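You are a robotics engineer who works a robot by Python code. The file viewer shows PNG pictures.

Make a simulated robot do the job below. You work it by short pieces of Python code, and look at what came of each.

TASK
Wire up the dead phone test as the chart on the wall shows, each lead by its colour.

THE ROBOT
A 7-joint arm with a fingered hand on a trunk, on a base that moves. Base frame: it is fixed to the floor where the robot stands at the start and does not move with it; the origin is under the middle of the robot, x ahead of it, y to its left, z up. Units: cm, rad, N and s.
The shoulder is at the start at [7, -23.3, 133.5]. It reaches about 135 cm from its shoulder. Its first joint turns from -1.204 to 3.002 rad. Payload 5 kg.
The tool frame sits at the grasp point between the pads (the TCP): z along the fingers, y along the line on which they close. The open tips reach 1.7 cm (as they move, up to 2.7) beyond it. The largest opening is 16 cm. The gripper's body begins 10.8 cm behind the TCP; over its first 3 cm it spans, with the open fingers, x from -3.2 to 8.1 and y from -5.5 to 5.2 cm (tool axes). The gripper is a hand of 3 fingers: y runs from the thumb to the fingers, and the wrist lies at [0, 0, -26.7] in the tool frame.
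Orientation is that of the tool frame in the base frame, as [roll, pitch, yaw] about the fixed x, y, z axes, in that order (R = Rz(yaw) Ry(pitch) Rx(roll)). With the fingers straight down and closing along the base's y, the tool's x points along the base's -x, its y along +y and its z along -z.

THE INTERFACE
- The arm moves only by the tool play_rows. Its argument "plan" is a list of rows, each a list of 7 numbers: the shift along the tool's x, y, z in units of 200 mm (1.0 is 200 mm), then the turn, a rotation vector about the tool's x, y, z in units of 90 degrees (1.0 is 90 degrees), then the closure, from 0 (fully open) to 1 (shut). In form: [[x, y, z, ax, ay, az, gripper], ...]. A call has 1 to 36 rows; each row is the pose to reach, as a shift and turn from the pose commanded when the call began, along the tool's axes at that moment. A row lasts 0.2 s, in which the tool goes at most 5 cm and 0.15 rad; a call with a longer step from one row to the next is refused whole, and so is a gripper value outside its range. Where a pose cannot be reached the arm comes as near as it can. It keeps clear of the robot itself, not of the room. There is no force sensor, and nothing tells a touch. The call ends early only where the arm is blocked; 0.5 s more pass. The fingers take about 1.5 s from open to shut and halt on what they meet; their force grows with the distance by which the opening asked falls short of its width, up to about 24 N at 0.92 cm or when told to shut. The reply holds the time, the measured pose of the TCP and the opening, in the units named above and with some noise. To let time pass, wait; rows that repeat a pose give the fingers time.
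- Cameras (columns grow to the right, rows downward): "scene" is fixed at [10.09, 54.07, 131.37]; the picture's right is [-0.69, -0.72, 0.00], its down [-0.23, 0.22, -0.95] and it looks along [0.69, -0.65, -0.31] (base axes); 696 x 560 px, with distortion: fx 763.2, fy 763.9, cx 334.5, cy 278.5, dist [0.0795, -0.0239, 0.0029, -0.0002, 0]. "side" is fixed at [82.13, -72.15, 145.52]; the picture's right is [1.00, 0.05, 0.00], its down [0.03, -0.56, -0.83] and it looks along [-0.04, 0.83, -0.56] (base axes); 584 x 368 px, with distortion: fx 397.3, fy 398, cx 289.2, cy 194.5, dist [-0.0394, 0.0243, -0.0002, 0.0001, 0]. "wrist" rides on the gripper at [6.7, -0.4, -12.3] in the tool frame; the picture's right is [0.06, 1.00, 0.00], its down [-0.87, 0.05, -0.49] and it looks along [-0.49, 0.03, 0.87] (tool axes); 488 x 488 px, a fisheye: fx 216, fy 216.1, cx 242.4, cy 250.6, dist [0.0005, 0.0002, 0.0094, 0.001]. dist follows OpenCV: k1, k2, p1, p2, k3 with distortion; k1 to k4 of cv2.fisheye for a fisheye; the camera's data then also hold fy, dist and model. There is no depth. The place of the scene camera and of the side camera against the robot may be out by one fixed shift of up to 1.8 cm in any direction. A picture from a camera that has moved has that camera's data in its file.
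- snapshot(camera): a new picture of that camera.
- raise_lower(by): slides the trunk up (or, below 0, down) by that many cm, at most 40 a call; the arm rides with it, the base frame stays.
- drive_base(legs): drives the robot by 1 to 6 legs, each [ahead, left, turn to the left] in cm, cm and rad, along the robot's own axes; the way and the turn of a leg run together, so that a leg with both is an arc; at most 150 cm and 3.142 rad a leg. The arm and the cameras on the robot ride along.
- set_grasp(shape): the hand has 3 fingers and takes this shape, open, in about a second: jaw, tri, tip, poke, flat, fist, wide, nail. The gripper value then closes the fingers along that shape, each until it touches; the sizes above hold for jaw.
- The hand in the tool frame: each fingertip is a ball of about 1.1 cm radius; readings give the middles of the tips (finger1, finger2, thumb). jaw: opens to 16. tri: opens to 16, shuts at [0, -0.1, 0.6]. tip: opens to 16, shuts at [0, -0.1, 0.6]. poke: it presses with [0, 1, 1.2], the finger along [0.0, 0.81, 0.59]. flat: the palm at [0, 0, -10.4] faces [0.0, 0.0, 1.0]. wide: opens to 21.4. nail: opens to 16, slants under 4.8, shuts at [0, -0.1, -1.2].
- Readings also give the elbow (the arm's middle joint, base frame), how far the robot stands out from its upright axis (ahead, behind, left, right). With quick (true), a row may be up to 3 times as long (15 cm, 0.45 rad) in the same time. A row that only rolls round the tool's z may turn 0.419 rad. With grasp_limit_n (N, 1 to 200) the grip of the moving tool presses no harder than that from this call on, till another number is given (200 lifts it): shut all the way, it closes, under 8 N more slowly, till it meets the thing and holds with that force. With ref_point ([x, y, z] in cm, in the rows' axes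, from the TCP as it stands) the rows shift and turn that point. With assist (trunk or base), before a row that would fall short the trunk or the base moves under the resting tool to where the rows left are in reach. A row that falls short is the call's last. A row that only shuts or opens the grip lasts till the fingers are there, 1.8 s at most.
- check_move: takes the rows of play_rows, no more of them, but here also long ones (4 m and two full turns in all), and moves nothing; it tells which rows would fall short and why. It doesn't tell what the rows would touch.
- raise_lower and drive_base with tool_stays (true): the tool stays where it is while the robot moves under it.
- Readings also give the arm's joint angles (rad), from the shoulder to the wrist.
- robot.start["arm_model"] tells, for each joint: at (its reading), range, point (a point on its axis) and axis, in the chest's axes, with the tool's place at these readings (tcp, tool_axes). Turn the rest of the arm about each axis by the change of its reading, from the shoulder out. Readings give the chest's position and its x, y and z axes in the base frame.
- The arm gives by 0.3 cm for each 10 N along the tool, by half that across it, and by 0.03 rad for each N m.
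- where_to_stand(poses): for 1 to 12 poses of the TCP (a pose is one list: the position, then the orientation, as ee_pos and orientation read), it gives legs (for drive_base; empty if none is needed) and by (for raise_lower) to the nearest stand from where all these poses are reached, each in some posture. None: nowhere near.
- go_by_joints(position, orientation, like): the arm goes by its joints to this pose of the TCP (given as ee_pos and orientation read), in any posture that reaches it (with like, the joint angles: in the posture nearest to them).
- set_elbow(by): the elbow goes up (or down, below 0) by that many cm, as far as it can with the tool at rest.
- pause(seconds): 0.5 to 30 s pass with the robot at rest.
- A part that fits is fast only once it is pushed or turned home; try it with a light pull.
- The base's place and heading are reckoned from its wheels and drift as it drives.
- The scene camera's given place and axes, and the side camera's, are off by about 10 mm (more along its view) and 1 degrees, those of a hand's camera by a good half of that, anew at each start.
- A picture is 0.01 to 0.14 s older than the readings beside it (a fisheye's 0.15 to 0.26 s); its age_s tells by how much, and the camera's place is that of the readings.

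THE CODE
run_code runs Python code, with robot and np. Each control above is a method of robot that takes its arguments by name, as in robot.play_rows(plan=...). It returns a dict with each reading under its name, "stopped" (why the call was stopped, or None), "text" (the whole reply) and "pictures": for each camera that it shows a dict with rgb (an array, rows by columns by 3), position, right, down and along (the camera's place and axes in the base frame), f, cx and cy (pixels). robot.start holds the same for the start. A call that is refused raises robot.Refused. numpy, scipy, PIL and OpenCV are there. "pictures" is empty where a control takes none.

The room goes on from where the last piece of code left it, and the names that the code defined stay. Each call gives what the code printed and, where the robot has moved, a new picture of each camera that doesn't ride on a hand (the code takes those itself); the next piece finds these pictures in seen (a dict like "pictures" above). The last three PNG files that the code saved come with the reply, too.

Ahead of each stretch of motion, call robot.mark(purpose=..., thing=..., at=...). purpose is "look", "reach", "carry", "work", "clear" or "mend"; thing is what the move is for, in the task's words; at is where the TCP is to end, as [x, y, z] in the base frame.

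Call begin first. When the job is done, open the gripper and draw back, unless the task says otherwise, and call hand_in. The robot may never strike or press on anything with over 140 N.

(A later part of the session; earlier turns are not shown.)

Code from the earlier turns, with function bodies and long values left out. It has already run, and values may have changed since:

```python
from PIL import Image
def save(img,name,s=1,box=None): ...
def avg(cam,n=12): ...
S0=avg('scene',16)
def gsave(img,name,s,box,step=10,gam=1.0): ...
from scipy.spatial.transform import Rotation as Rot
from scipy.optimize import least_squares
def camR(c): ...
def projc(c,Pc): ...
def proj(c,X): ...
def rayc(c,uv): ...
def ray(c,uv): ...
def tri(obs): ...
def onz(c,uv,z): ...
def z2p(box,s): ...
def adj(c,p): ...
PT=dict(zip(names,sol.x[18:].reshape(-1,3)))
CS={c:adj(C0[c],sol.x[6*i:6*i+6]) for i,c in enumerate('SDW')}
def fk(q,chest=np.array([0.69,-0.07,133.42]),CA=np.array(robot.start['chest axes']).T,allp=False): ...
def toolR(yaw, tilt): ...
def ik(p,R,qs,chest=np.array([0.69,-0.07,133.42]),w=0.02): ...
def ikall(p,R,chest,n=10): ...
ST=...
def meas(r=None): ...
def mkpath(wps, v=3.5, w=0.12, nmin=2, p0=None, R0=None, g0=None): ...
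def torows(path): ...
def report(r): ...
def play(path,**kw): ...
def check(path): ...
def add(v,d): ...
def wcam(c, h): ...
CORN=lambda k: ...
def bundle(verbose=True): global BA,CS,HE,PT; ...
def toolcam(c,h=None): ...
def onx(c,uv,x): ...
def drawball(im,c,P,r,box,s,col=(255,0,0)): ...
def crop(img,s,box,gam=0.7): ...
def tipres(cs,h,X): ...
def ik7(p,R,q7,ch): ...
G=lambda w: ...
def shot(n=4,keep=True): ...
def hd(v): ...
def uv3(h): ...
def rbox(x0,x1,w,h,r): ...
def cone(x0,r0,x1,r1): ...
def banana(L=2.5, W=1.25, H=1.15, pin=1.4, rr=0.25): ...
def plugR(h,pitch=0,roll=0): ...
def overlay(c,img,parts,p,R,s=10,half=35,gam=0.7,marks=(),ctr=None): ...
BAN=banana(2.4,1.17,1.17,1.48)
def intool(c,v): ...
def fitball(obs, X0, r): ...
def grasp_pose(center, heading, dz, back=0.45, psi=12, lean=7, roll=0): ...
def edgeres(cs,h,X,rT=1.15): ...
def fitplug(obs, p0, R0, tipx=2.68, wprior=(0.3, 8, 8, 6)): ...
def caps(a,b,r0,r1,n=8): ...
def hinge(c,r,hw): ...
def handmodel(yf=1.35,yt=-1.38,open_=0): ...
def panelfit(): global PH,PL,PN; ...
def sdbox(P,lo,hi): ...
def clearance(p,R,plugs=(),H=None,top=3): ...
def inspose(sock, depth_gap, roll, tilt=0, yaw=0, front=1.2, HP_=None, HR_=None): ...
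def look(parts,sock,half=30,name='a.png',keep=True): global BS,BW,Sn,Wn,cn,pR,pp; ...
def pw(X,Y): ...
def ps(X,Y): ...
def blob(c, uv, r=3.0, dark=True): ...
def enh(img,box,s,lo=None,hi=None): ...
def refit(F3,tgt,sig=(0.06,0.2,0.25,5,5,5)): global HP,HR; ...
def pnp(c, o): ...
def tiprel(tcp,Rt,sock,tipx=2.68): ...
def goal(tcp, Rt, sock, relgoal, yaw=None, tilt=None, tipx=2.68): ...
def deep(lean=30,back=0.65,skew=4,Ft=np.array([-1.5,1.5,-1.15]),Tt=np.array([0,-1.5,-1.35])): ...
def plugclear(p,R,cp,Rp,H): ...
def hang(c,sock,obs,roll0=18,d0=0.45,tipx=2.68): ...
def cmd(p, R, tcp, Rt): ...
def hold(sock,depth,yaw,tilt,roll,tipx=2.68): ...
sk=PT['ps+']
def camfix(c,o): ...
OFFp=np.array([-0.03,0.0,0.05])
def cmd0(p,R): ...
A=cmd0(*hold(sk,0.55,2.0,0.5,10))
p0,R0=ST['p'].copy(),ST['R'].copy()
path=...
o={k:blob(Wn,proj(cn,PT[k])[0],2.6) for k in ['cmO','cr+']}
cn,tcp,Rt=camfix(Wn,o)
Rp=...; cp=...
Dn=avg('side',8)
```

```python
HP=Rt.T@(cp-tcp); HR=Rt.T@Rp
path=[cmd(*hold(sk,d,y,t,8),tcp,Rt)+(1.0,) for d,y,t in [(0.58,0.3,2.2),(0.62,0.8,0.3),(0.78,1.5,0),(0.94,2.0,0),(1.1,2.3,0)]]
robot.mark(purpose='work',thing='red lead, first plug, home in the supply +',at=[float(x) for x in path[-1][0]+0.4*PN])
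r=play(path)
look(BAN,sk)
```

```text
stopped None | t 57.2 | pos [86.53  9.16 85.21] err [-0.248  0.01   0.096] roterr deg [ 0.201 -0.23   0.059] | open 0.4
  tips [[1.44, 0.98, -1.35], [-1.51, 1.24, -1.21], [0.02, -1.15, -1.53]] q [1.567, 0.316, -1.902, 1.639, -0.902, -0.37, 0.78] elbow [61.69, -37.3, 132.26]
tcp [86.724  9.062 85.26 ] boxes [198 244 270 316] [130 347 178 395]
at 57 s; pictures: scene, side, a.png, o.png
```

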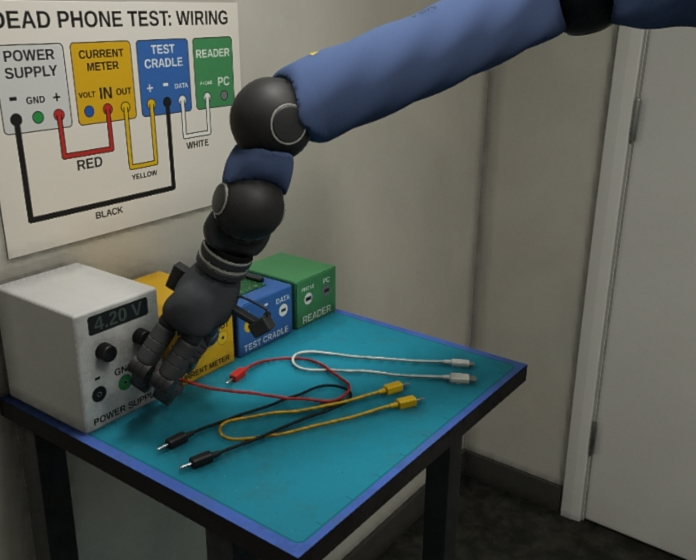

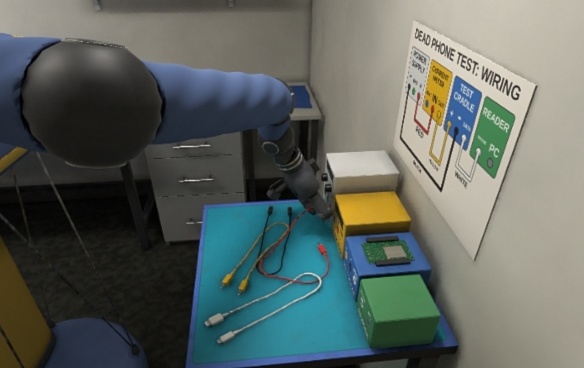

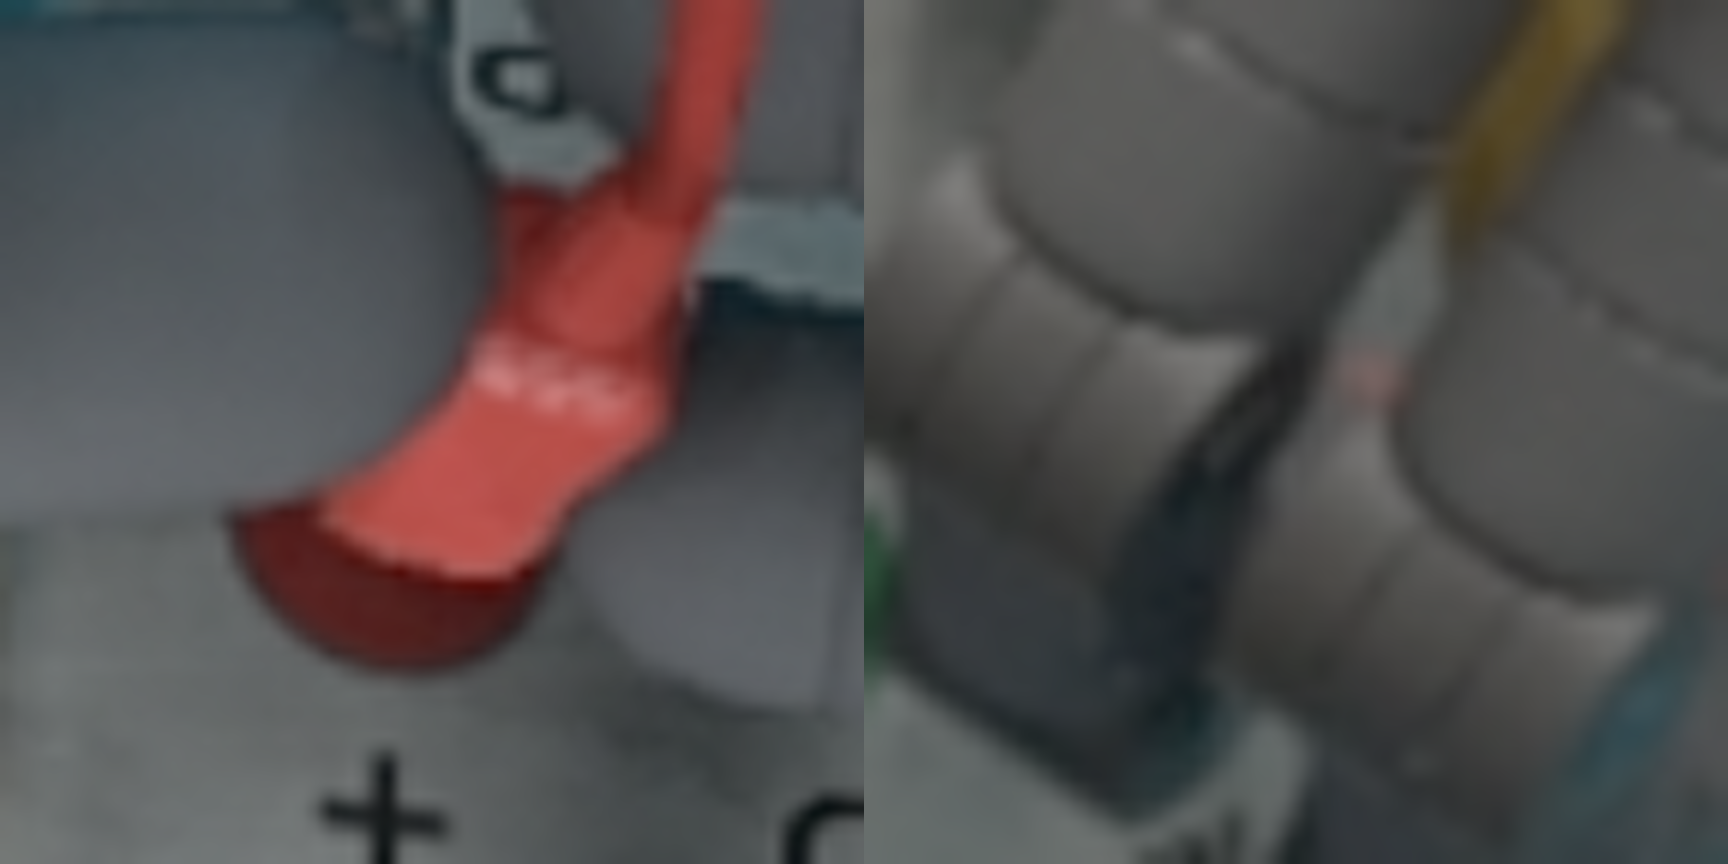

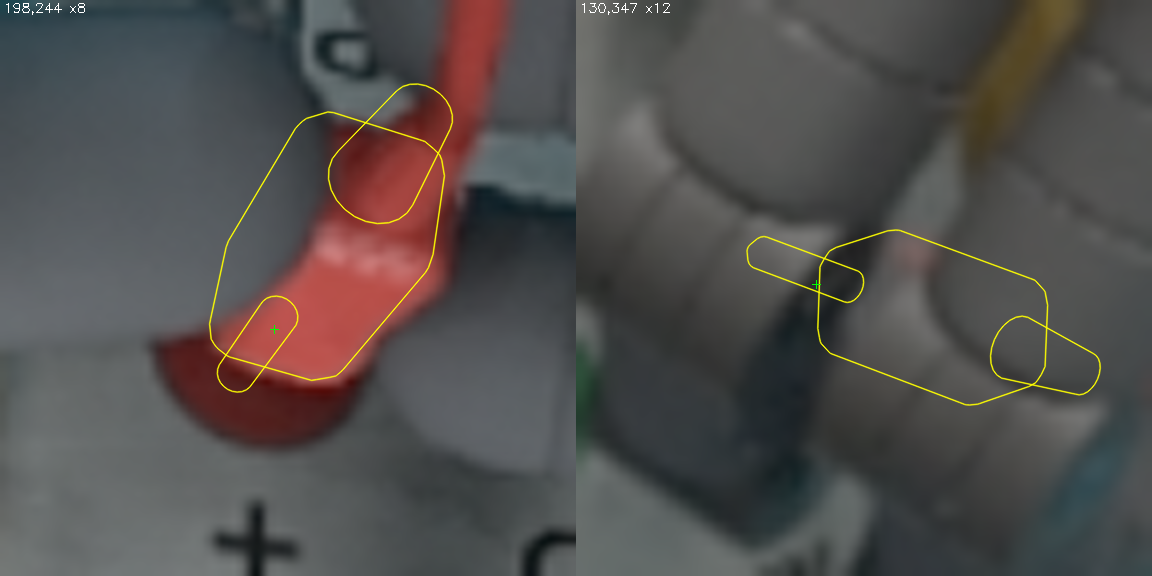

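```python
cn=wcam(Wn,HE)
o={k:blob(Wn,proj(cn,PT[k])[0],2.6) for k in ['cmO','cr+']}; o['ps+']=pw(396,512)
cn,tcp,Rt=camfix(Wn,o)
cp,Rp=hang(cn,sk,[(cn,[-1.2,0,0],pw(590,285)),(cn,[-2.2,0,0],pw(667,180)),(cn,[1.1,0,0.55],pw(412,560)),(cn,[-1.15,0,0.53],pw(558,387)),(cn,[-1.1,0.5,0.5],pw(660,418))],roll0=10,d0=0.8)
Dn=avg('side',8)
Image.fromarray(np.hstack([overlay(cn,Wn['f32'],BAN,cp,Rp,12,30),overlay(CS['D'],Dn['f32'],BAN,cp,Rp,24,15,gam=0.6)])).save('a.png')
print([Rp.T@(tcp+Rt@t-cp) for t in Wn['tips']], clearance(tcp,Rt))
```

```text
shift [-0.224 -0.008 -0.055] res [ 0.6 -0.4 -0.7 -1.5  0.3  1.2]
depth,yaw,tilt,roll [ 0.901  0.618 -0.029 10.864] [-0.7 -0.1  0.2  0.9  0.2 -0.3  0.9 -0.8 -0.8 -0.2  0.3  0.1]
[array([-2.96 , -0.021, -0.652]), array([-0.469,  1.238,  0.347]), array([-1.182, -1.526,  0.425])] [(0.53, 'Tmid', 'cm'), (0.98, 'Tprox', 'cm'), (0.99, 'Tdist', 'cm')]
at 57 s; pictures: a.png
```

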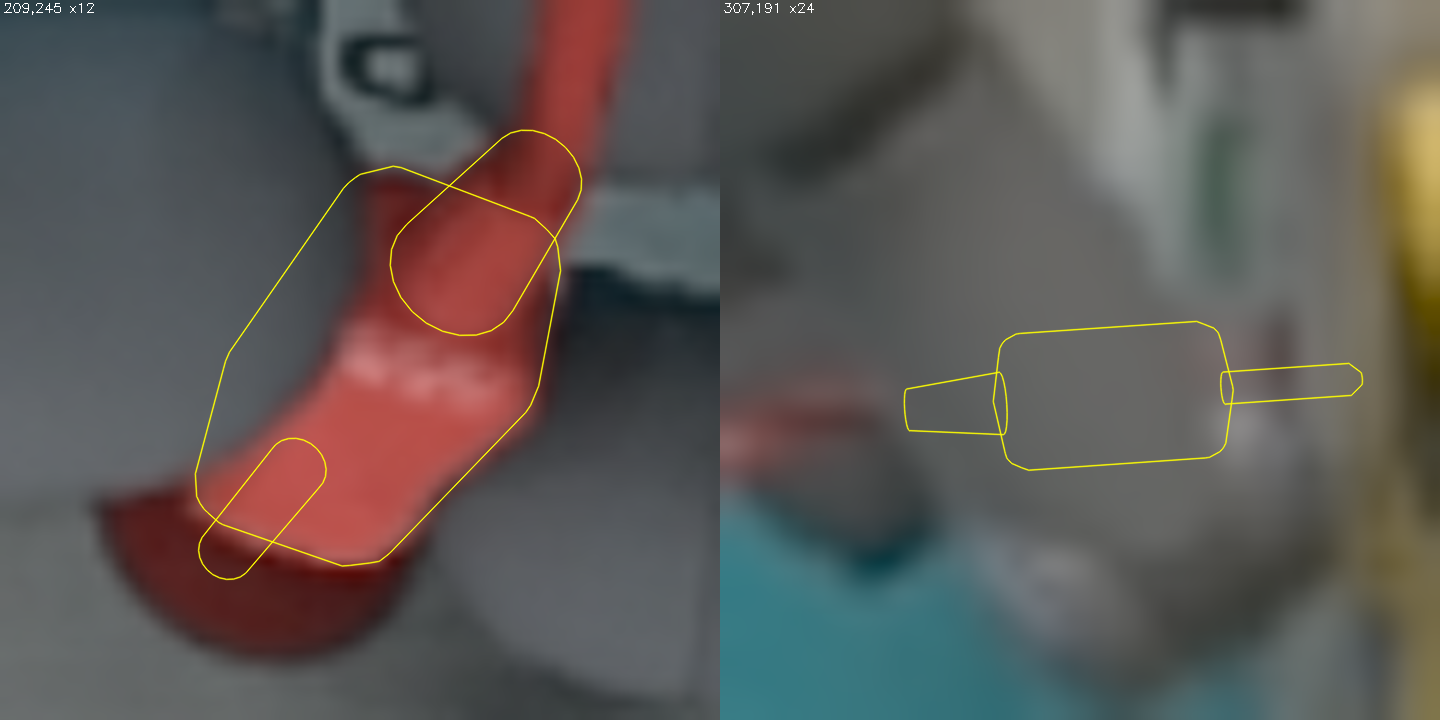

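```python
HP=Rt.T@(cp-tcp); HR=Rt.T@Rp
p0,R0=ST['p'].copy(),ST['R'].copy()
robot.mark(purpose='work',thing='red lead, first plug, home in the supply +',at=[float(x) for x in p0+0.7*PN])
r=play([(p0+d*PN-0.04*d*PL,R0,1.0) for d in (0.15,0.32,0.5,0.62,0.7)])
look(BAN,sk)
```

```text
stopped None | t 58.5 | pos [86.75  9.26 85.31] err [-0.724  0.032  0.196] roterr deg [ 0.182 -0.304  0.32 ] | open 0.4
  tips [[1.57, 0.9, -1.28], [-1.54, 1.43, -1.23], [-0.06, -0.99, -1.57]] q [1.564, 0.314, -1.901, 1.627, -0.897, -0.367, 0.768] elbow [61.36, -37.47, 132.03]
tcp [86.982  9.155 85.168] boxes [199 244 271 316] [128 347 176 395]
at 60 s; pictures: scene, side, a.png, o.png
```

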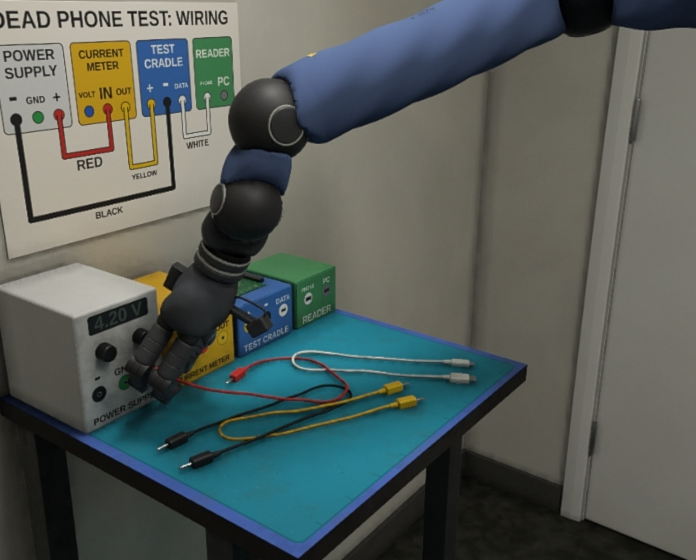

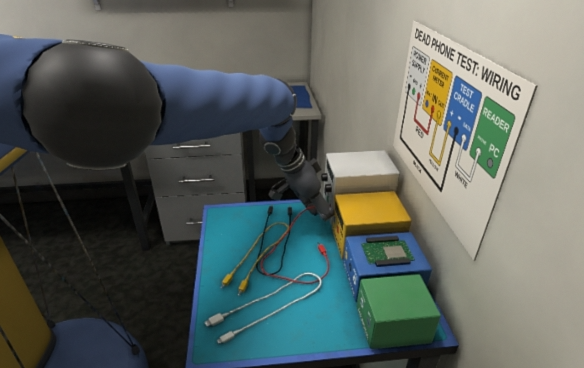

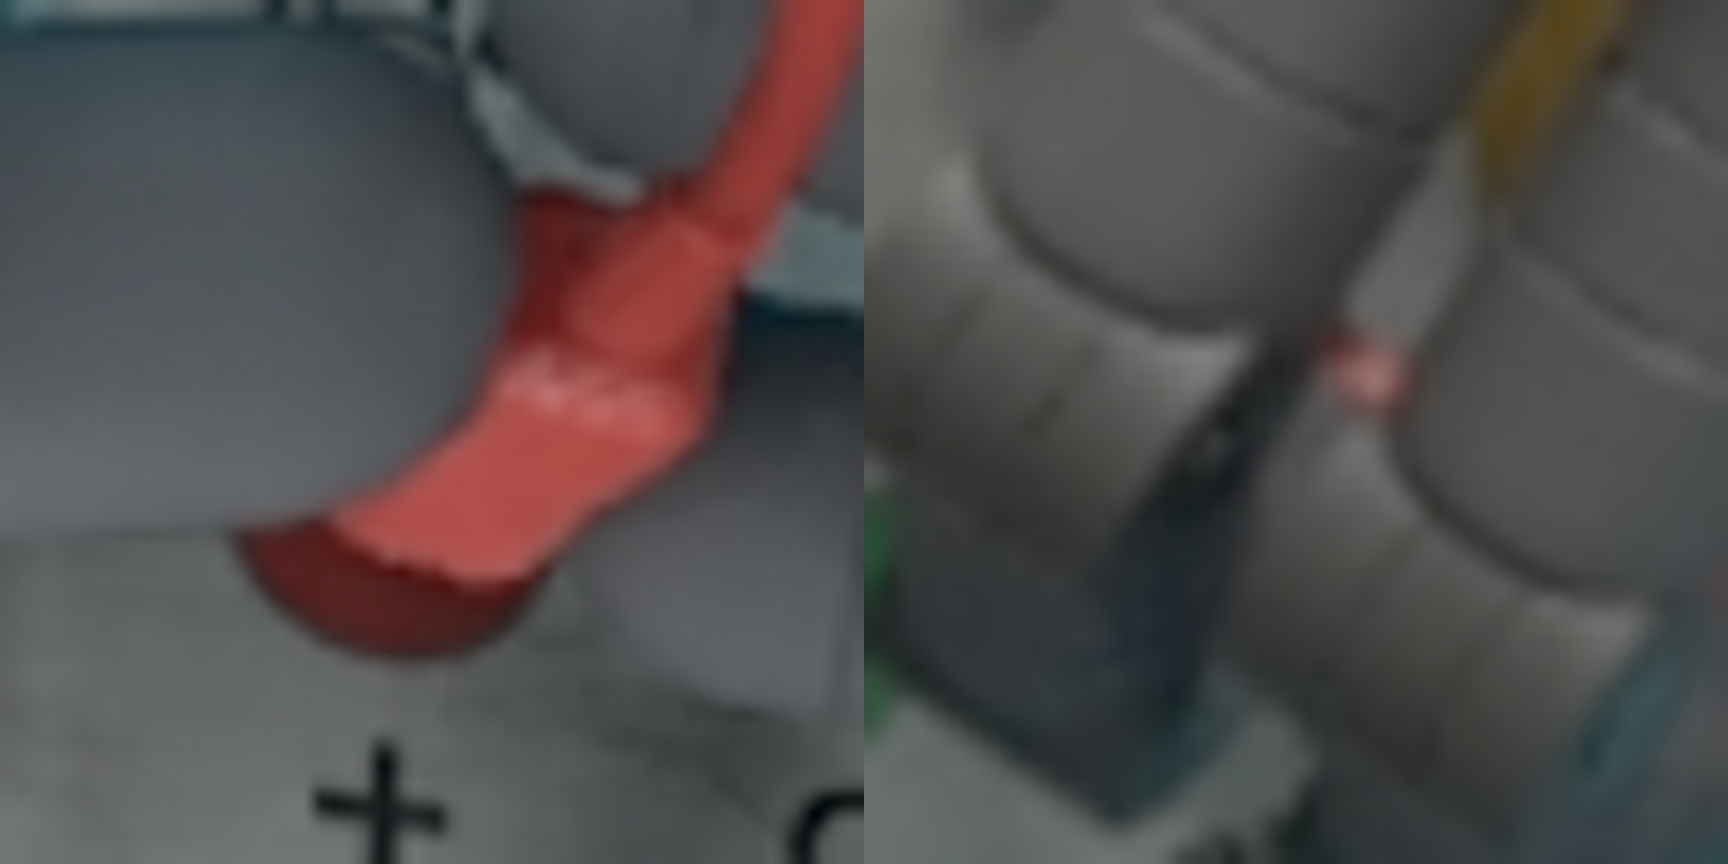

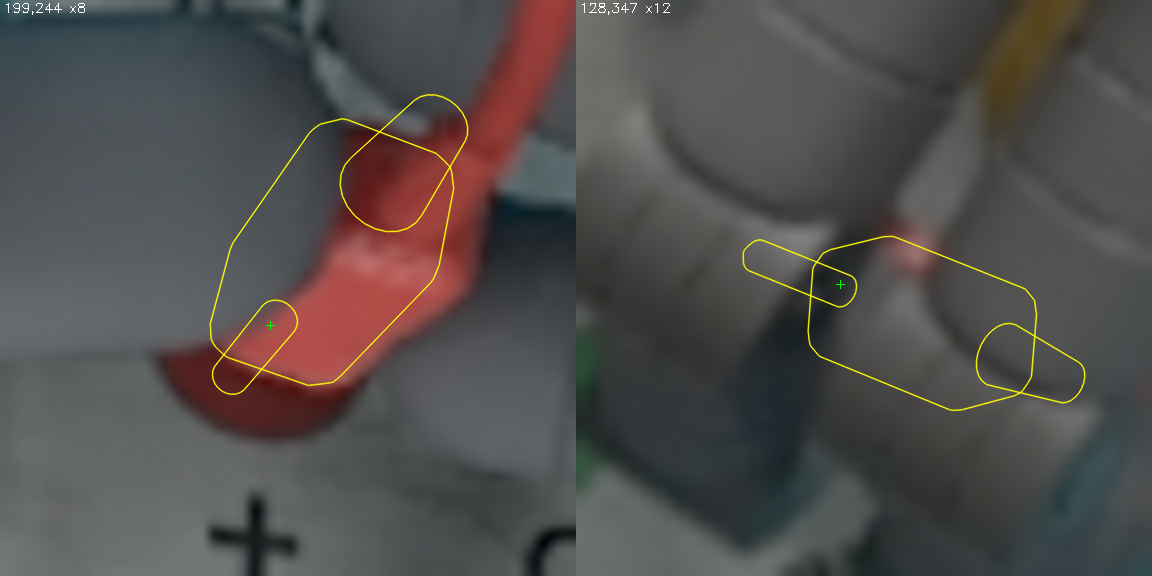

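```python
Wn=shot(); cn=wcam(Wn,HE); gsave(Wn['f32'],'b.png',4,(0,200,360,420),step=20,gam=0.7)
o={k:blob(Wn,proj(cn,PT[k])[0],2.6) for k in ['cmO','cr+']}; o['ps+']=pw(398,500)
cn,tcp,Rt=camfix(Wn,o)
cp,Rp=hang(cn,sk,[(cn,[-1.2,0,0],pw(628,300)),(cn,[-2.2,0,0],pw(722,205)),(cn,[1.1,0,0.55],pw(425,563)),(cn,[-1.15,0,0.53],pw(590,400)),(cn,[-1.1,0.5,0.5],pw(697,432))],roll0=10,d0=1.1)
Dn=avg('side',8)
Image.fromarray(np.hstack([overlay(cn,Wn['f32'],BAN,cp,Rp,12,30),overlay(CS['D'],Dn['f32'],BAN,cp,Rp,24,15,gam=0.6)])).save('a.png')
print([Rp.T@(tcp+Rt@t-cp) for t in Wn['tips']], clearance(tcp,Rt,H=handmodel(1.4,-1.0)),Wn['tcp'],tcp)
```

```text
shift [ 0.002  0.042 -0.091] res [ 0.2  0.2  0.1 -0.3 -0.1 -0.2]
depth,yaw,tilt,roll [ 0.968 -1.978 -2.915  8.046] [-1.2 -0.7 -0.2  0.2 -1.1 -1.4  2.1  0.5 -0.6  0.4 -0.4 -0.1]
[array([-2.511, -0.284, -1.084]), array([-0.151,  1.373,  0.197]), array([-0.66 , -1.438,  0.163])] [(-0.01, 'Tmid', 'cm'), (0.43, 'Tprox', 'cm'), (0.45, 'Tdist', 'cm')] [87.001  9.168 85.17 ] [87.004  9.21  85.079]
at 64 s; pictures: b.png, a.png
```

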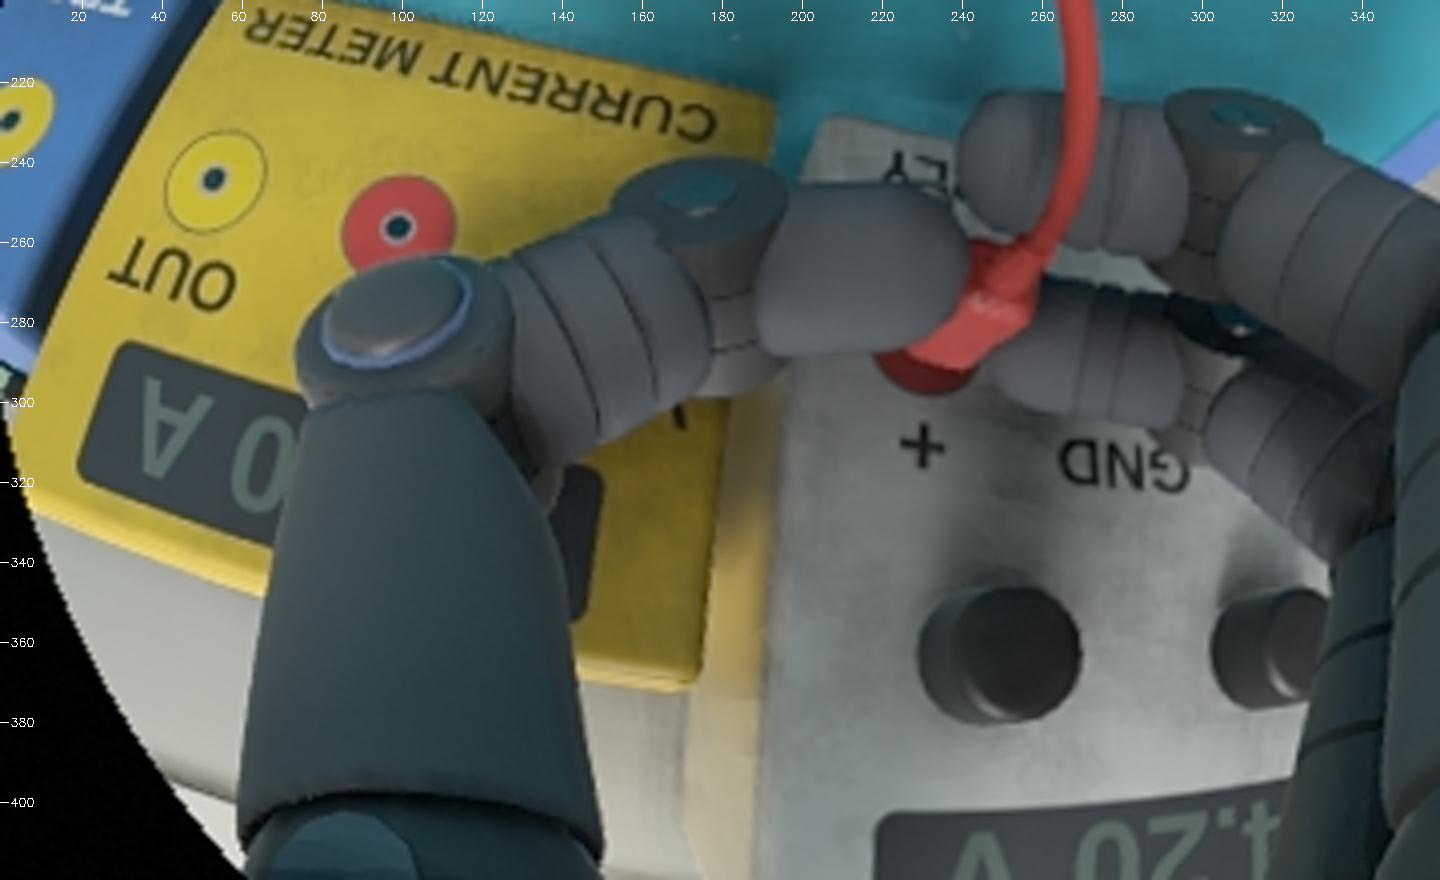

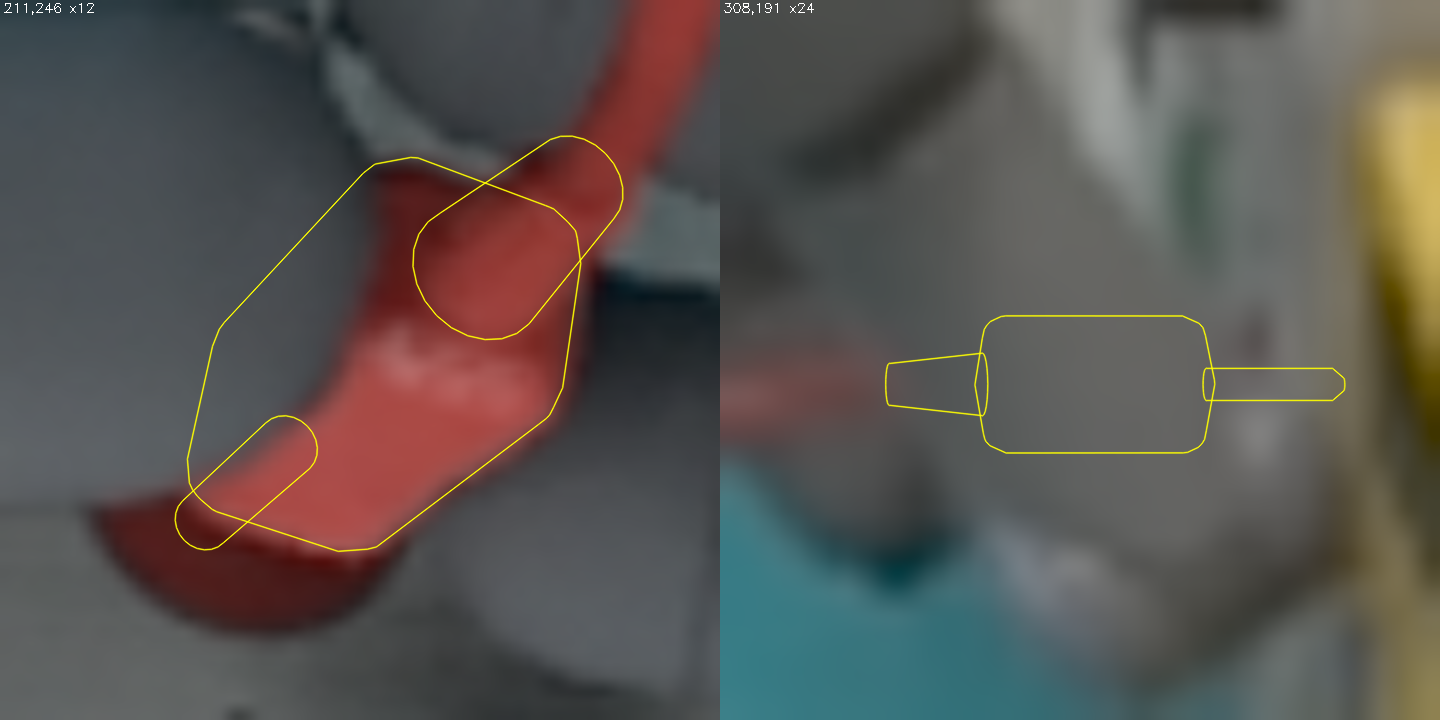

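```python
p0,R0=ST['p'].copy(),ST['R'].copy()
pb=p0-0.7*PN
Rup=toolR(PH+14,12)
robot.mark(purpose='clear',thing='red lead, first plug',at=[83.5,8.5,92])
path=[(p0-0.35*PN,R0,1.0),(pb,R0,G(1.0)),(pb-0.1*PN,R0,G(2.2)),(pb-0.2*PN,R0,G(2.8)),(pb-0.3*PN,R0,G(2.8))]
path+=mkpath([(pb-0.9*PN+np.array([0,0,2.5]),R0,G(2.8)),([83.3,8.3,92],Rup,G(2.8))],v=2,p0=path[-1][0],R0=R0,g0=G(2.8))
print(min(clearance(a,b,H=handmodel(open_=1.2),top=1)[0] for a,b,g in path[4:]))
r=play(path)
```

```text
(0.23, 'Tmid', 'cm')
stopped None | t 66.8 | pos [83.32  8.22 92.01] err [ 0.02 -0.08  0.01] roterr deg [ 0.154 -0.281  0.023] | open 2.7
  tips [[1.6, 2.51, -1.23], [-1.47, 2.55, -1.01], [0.02, -2.6, -1.37]] q [1.676, 0.248, -1.848, 1.587, -1.189, -0.08, 0.941] elbow [62.04, -33.81, 138.35]
at 67 s; pictures: scene, side
```

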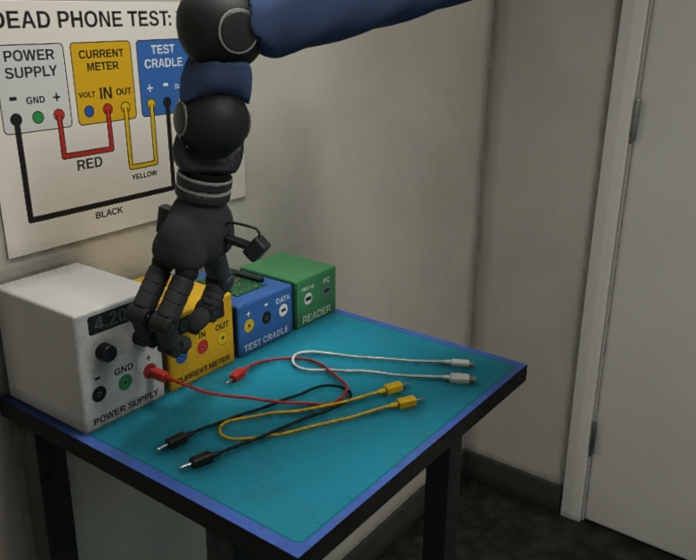

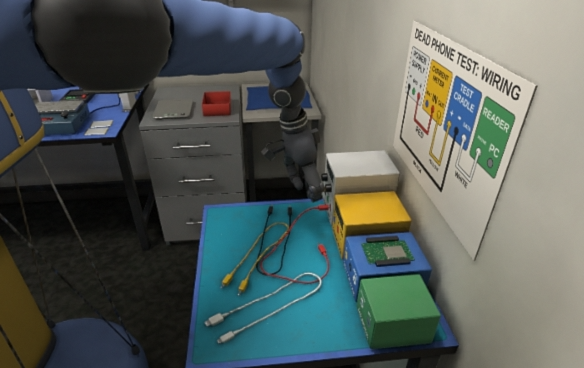

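```python
def seat(sock,parts,front,gap=0,roll=9,tilt=0,yaw=0,name='a.png',fresh=True):
    global Wn,Sn,Dn,cn
    if fresh: Wn=shot(3); Sn=avg('scene',4); Dn=avg('side',6); cn=wcam(Wn,HE)
    Rp=plugR(PH+yaw,tilt,roll); cp=np.array(sock)-Rp[:,0]*(front+gap)
    a=np.hstack([overlay(cn,Wn['f32'],parts,cp,Rp,10,30),overlay(CS['S'],Sn['f32'],parts,cp,Rp,15,20,gam=0.6),overlay(CS['D'],Dn['f32'],parts,cp,Rp,25,12,gam=0.6)])
    b=np.hstack([overlay(cn,Wn['f32'],[],cp,Rp,10,30),overlay(CS['S'],Sn['f32'],[],cp,Rp,15,20,gam=0.6),overlay(CS['D'],Dn['f32'],[],cp,Rp,25,12,gam=0.6)])
    Image.fromarray(np.vstack([a,b])).save(name)
seat(sk,BAN,1.2)
```

```text
at 67 s; pictures: a.png
```

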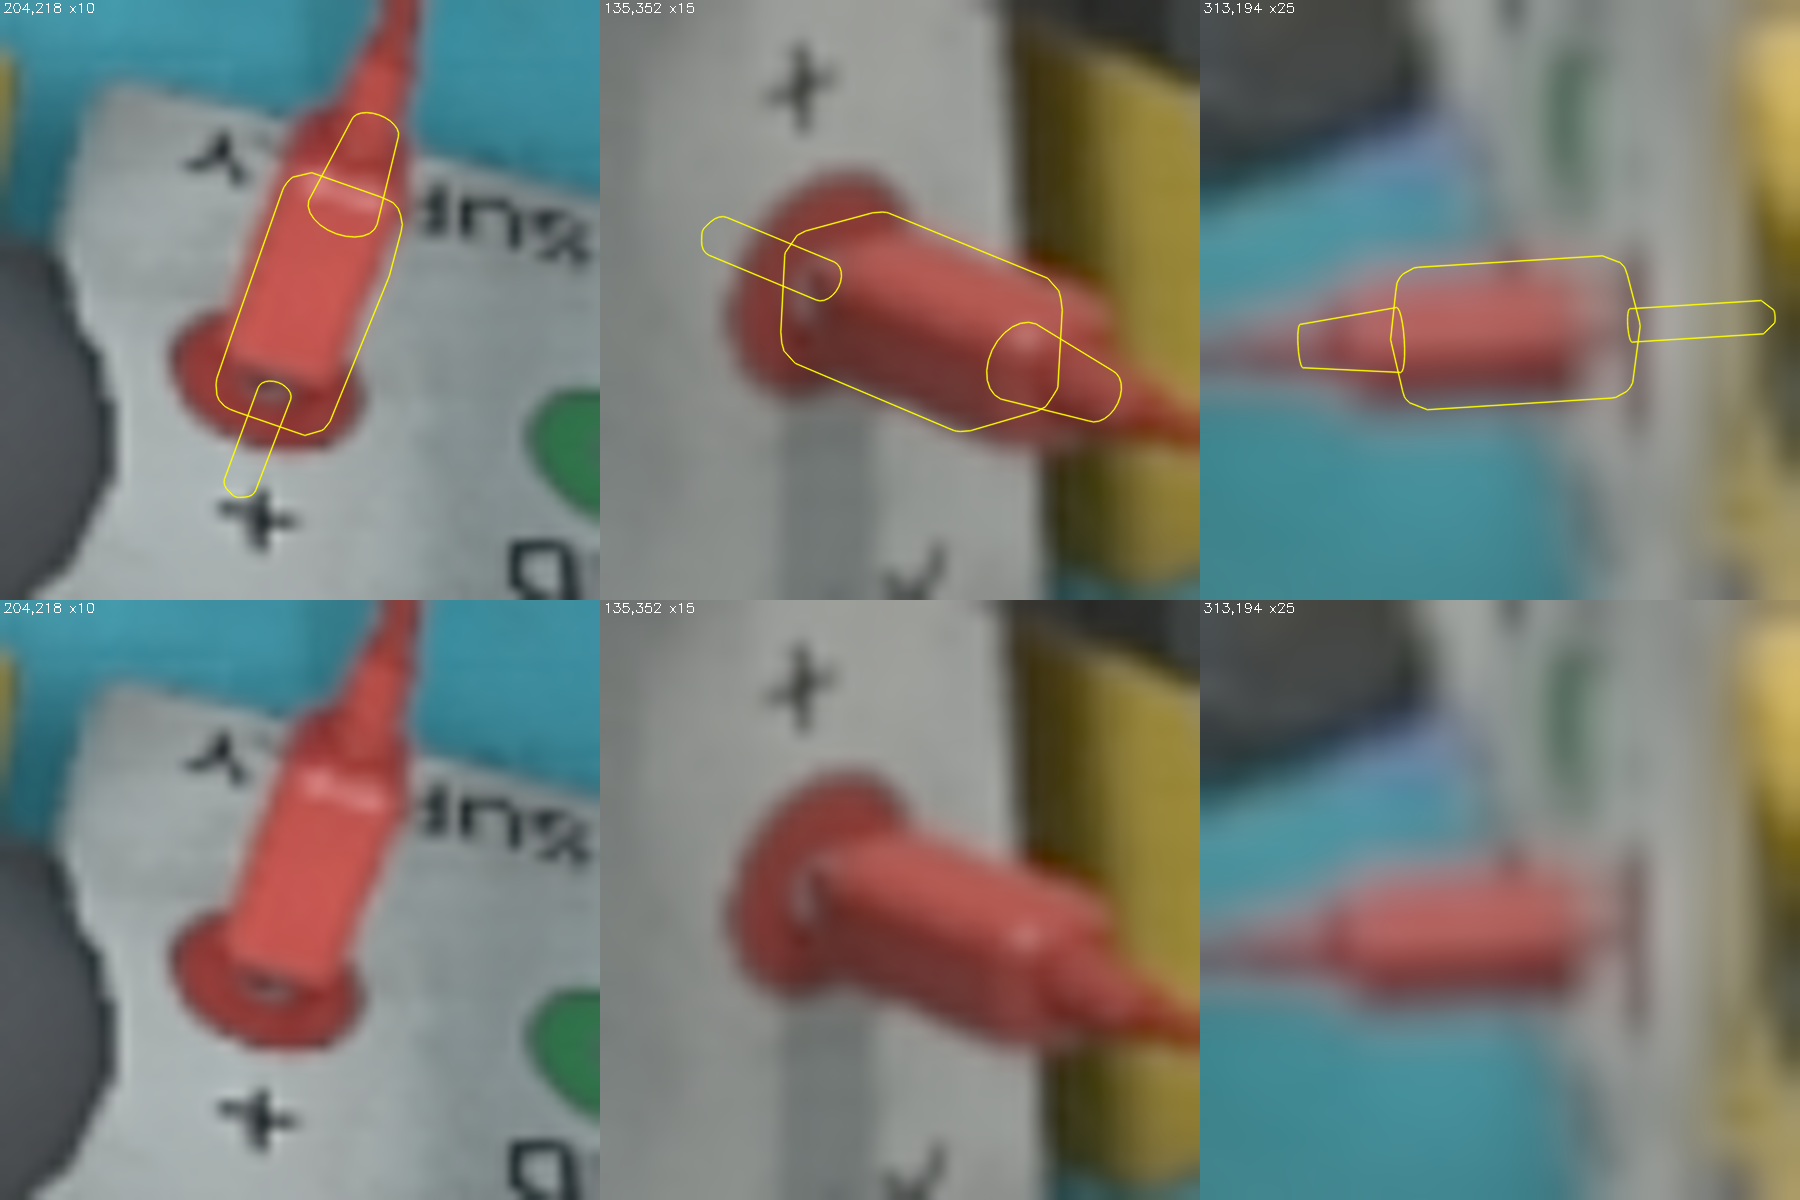

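```python
for lean,skew,back in [(12,10,1.0),(15,10,1.0),(12,12,0.95)]:
    a,b=deep(lean,back,skew,Ft=np.array([-1.5,1.35,-1.17]),Tt=np.array([0,-1.35,-1.36]))
    for roll in (9,14):
        p,R=inspose(sk,0,roll,HP_=a,HR_=b); print(lean,skew,roll,b[:,0],clearance(p,R,top=3))
    print('   T,F,B',b.T@(np.array([0,-1.35,-1.36])-a),b.T@(np.array([-1.5,1.35,-1.17])-a),b.T@(np.array([1.5,1.1,-1.2])-a))
HP,HR=deep(13,0.95,13,Ft=np.array([-1.5,1.35,-1.17]),Tt=np.array([0,-1.35,-1.36]))
A=hold(sk,0.92,0.8,1.0,12); upv=-A[1][:,2]
path=mkpath([(A[0]-1.0*PN+2.6*upv,A[1],G(2.3)),(A[0]-0.2*PN+0.5*upv,A[1],G(2.2)),(A[0]-OFFp,A[1],G(2.1))],v=1.5)
Rp=plugR(PH,1,9); cp=sk-Rp[:,0]*1.76
for a,b,g in path: print(clearance(a,b,H=handmodel(open_=0.9),top=1),plugclear(a,b,cp,Rp,handmodel(open_=0.85)))
```

```text
12 10 9 [-0.92  -0.327  0.215] [(-0.24, 'Tprox', 'cm'), (0.13, 'Tmid', 'cm'), (0.52, 'Tdist', 'cm')]
12 10 14 [-0.92  -0.327  0.215] [(-0.24, 'Tprox', 'cm'), (0.13, 'Tmid', 'cm'), (0.52, 'Tdist', 'cm')]
   T,F,B [-1.269 -1.524 -0.   ] [-0.731  1.524 -0.   ] [-3.416  0.297 -0.591]
15 10 9 [-0.908 -0.324  0.265] [(-0.03, 'Tprox', 'cm'), (0.14, 'Tmid', 'cm'), (0.56, 'Tdist', 'cm')]
15 10 14 [-0.908 -0.324  0.265] [(-0.03, 'Tprox', 'cm'), (0.14, 'Tmid', 'cm'), (0.56, 'Tdist', 'cm')]
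   T,F,B [-1.269 -1.524 -0.   ] [-0.731  1.524 -0.   ] [-3.383  0.291 -0.718]
12 12 9 [-0.931 -0.294  0.216] [(-0.05, 'Tprox', 'cm'), (0.23, 'Tmid', 'cm'), (0.62, 'Tdist', 'cm')]
12 12 14 [-0.931 -0.294  0.216] [(-0.05, 'Tprox', 'cm'), (0.23, 'Tmid', 'cm'), (0.62, 'Tdist', 'cm')]
   T,F,B [-1.272 -1.513 -0.   ] [-0.628  1.513 -0.   ] [-3.354  0.381 -0.591]
[(2.98, 'Fdist', 'knR')] [(5.12, 'Bdist', 'cord'), (5.5, 'Fdist', 'body')]
[(2.77, 'Fdist', 'knR')] [(3.86, 'Bdist', 'cord'), (4.34, 'Fdist', 'body')]
[(2.44, 'Fdist', 'knR')] [(2.53, 'Bdist', 'cord'), (3.11, 'Fdist', 'body')]
[(2.19, 'Tprox', 'cm')] [(1.26, 'Bdist', 'cord'), (1.95, 'Fdist', 'body')]
[(1.5, 'Tprox', 'cm')] [(0.22, 'Bdist', 'cord'), (0.93, 'Fdist', 'body')]
[(0.73, 'Tprox', 'cm')] [(0.08, 'Bdist', 'cord'), (0.58, 'Fdist', 'body')]
[(0.47, 'Tprox', 'cm')] [(0.23, 'Bdist', 'cord'), (0.6, 'Fdist', 'body')]
at 67 s; pictures: none, as the robot has not moved
```

```python
FT=dict(Ft=np.array([-1.5,1.35,-1.17]),Tt=np.array([0,-1.35,-1.36]))
HP,HR=deep(15,0.83,16,**FT)
print(clearance(*inspose(sk,0,11)))
A=hold(sk,0.92,1.0,1.0,11); upv=-A[1][:,2]
OFFp=np.array([0.0,0.0,0.1])
path=mkpath([(A[0]-1.0*PN+2.6*upv,A[1],G(2.4)),(A[0]-0.2*PN+0.5*upv,A[1],G(2.3)),(A[0]-OFFp,A[1],G(2.1))],v=1.5)
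path+=[(A[0]-OFFp,A[1],G(w)) for w in (1.7,1.3,0.9,0.5,0.12,0.12)]
robot.mark(purpose='mend',thing='red lead, first plug, not yet home',at=[float(x) for x in A[0]])
r=play(path,grasp_limit_n=18)
look(BAN,sk)
```

```text
[(0.44, 'Tmid', 'cm'), (0.5, 'Fdist', 'ps'), (0.51, 'Tprox', 'cm')]
stopped None | t 70.9 | pos [86.02  9.37 84.88] err [-0.139  0.058  0.042] roterr deg [ 0.166  0.116 -0.104] | open 0.49
  tips [[1.51, 1.01, -1.36], [-1.58, 1.33, -1.23], [-0.03, -1.28, -1.47]] q [1.555, 0.295, -1.857, 1.545, -0.984, -0.18, 0.841] elbow [61.76, -36.22, 131.42]
tcp [86.154  9.227 84.842] boxes [197 254 269 326] [130 348 178 396]
at 71 s; pictures: scene, side, a.png, o.png
```

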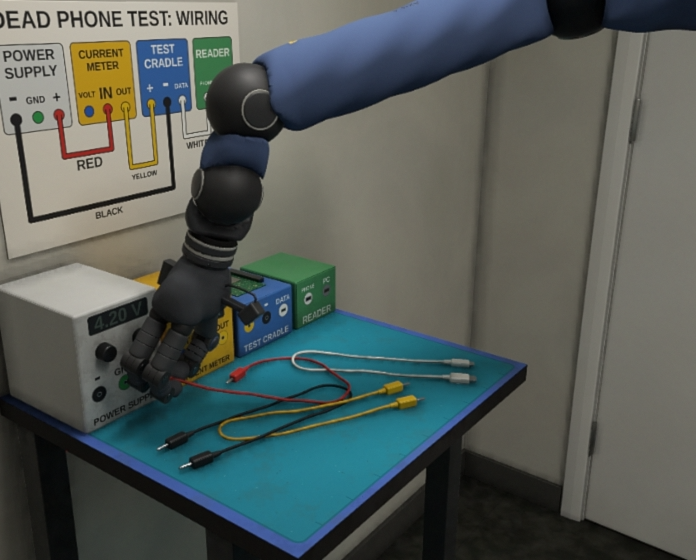

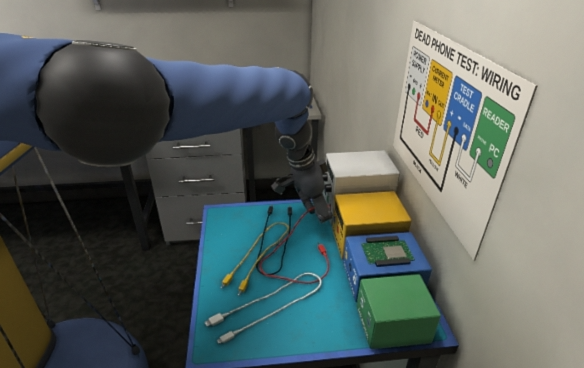

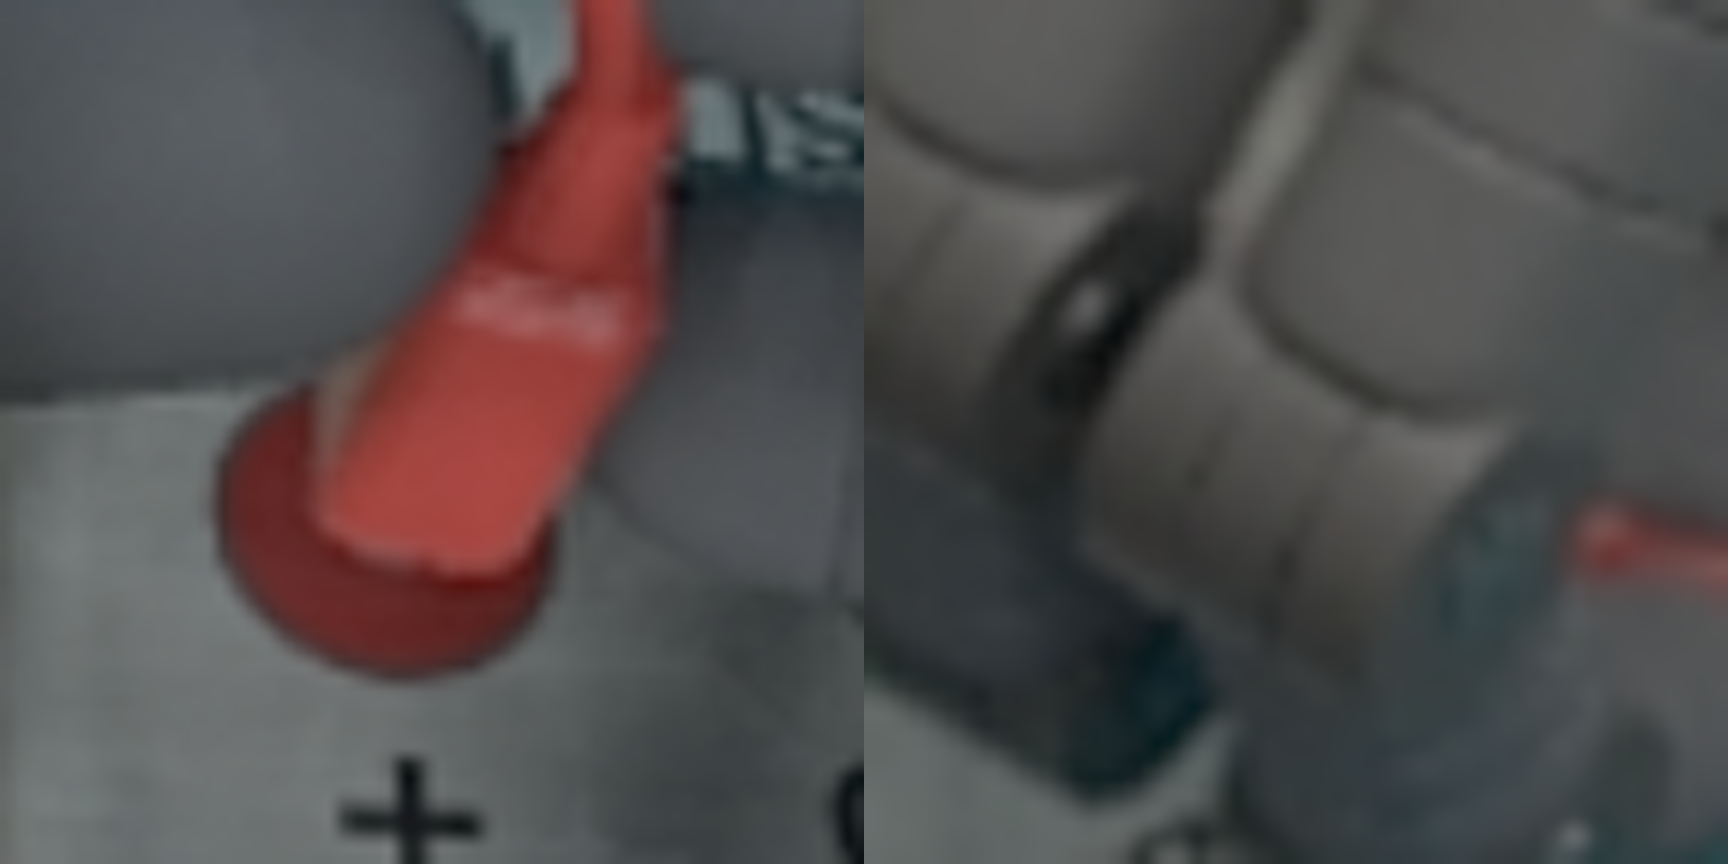

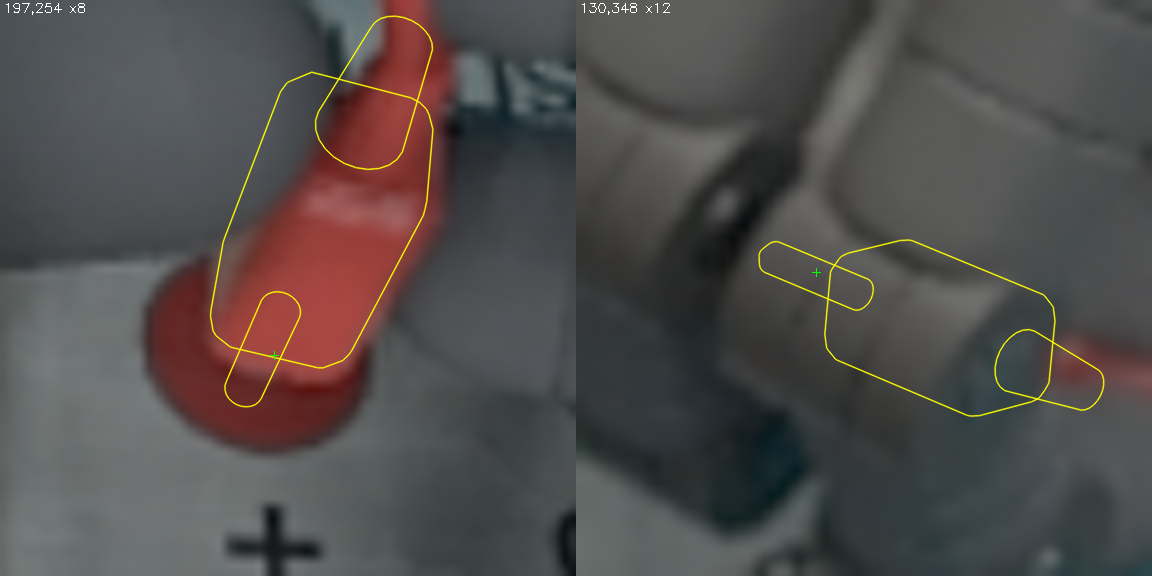

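```python
def state(sock,name,sockpx,pts,others=('cmO','cr+'),roll0=10,d0=1.0,parts=None,tipx=2.68):
    global cn,tcp,Rt,cp,Rp
    cn=wcam(Wn,HE)
    o={k:blob(Wn,proj(cn,PT[k])[0],2.6) for k in others}; o[name]=sockpx
    cn,tcp,Rt=camfix(Wn,o)
    cp,Rp=hang(cn,sock,[(cn,x,uv) for x,uv in pts],roll0=roll0,d0=d0,tipx=tipx)
    Image.fromarray(overlay(cn,Wn['f32'],parts or BAN,cp,Rp,12,30)).save('a.png')
    print('tips in plug frame',[Rp.T@(tcp+Rt@t-cp) for t in Wn['tips']], clearance(tcp,Rt,top=2))
state(sk,'ps+',pw(388,530),[([-1.2,0,0],pw(575,210)),([1.1,0,0.55],pw(420,562)),([-1.15,0,0.53],pw(545,305)),([-1.1,0.5,0.5],pw(652,325))])
```

```text
shift [-0.025  0.121  0.014] res [ 0.5  0.3 -0.4 -0.3  0.2  0. ]
depth,yaw,tilt,roll [ 0.975 -2.597  2.646  9.361] [-2.2  0.1 -1.5 -1.3  2.2 -0.6  0.1  0.9 -0.1 -0. ]
tips in plug frame [array([-3.321,  0.201, -0.436]), array([-0.501,  1.385,  0.124]), array([-1.262, -1.563,  0.09 ])] [(0.92, 'Tmid', 'cm'), (0.98, 'Tprox', 'cm')]
at 71 s; pictures: a.png
```

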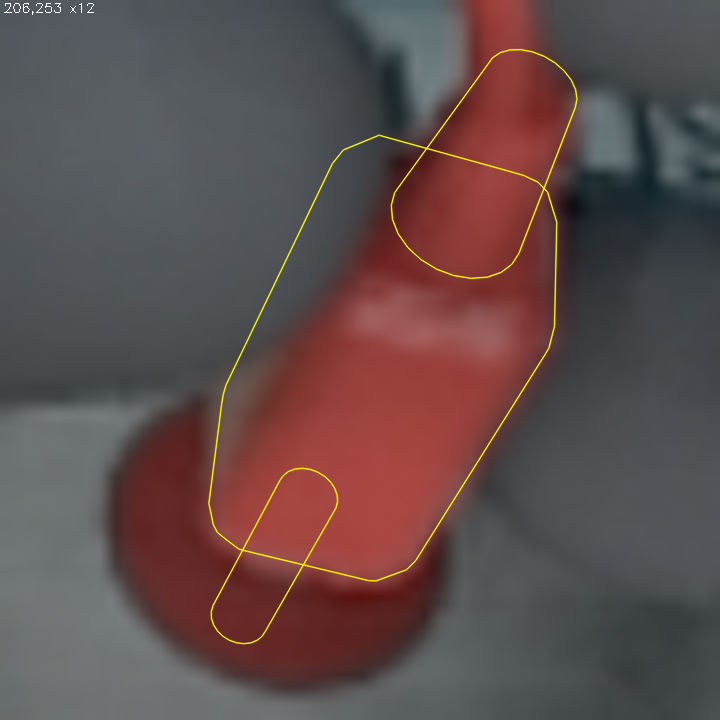

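```python
HP=Rt.T@(cp-tcp); HR=Rt.T@Rp
path=[cmd(*hold(sk,d,y,t,9.4),tcp,Rt)+(G(0.12),) for d,y,t in [(0.97,-0.5,1.6),(1.02,1.0,0.9),(1.17,1.6,0.7),(1.33,1.8,0.7),(1.47,1.8,0.7)]]
robot.mark(purpose='work',thing='red lead, first plug, home in the supply +',at=[float(x) for x in path[-1][0]+0.2*PN])
r=play(path)
look(BAN,sk)
```

```text
stopped None | t 72.2 | pos [86.08  9.18 85.02] err [-0.553  0.01   0.075] roterr deg [ 0.364 -0.135  0.147] | open 0.34
  tips [[1.6, 0.86, -1.3], [-1.58, 1.33, -1.23], [0.02, -1.2, -1.45]] q [1.557, 0.297, -1.857, 1.513, -0.983, -0.108, 0.745] elbow [61.63, -36.22, 131.93]
tcp [86.226  9.222 85.174] boxes [196 252 268 324] [129 347 177 395]
at 72 s; pictures: scene, side, a.png, o.png
```

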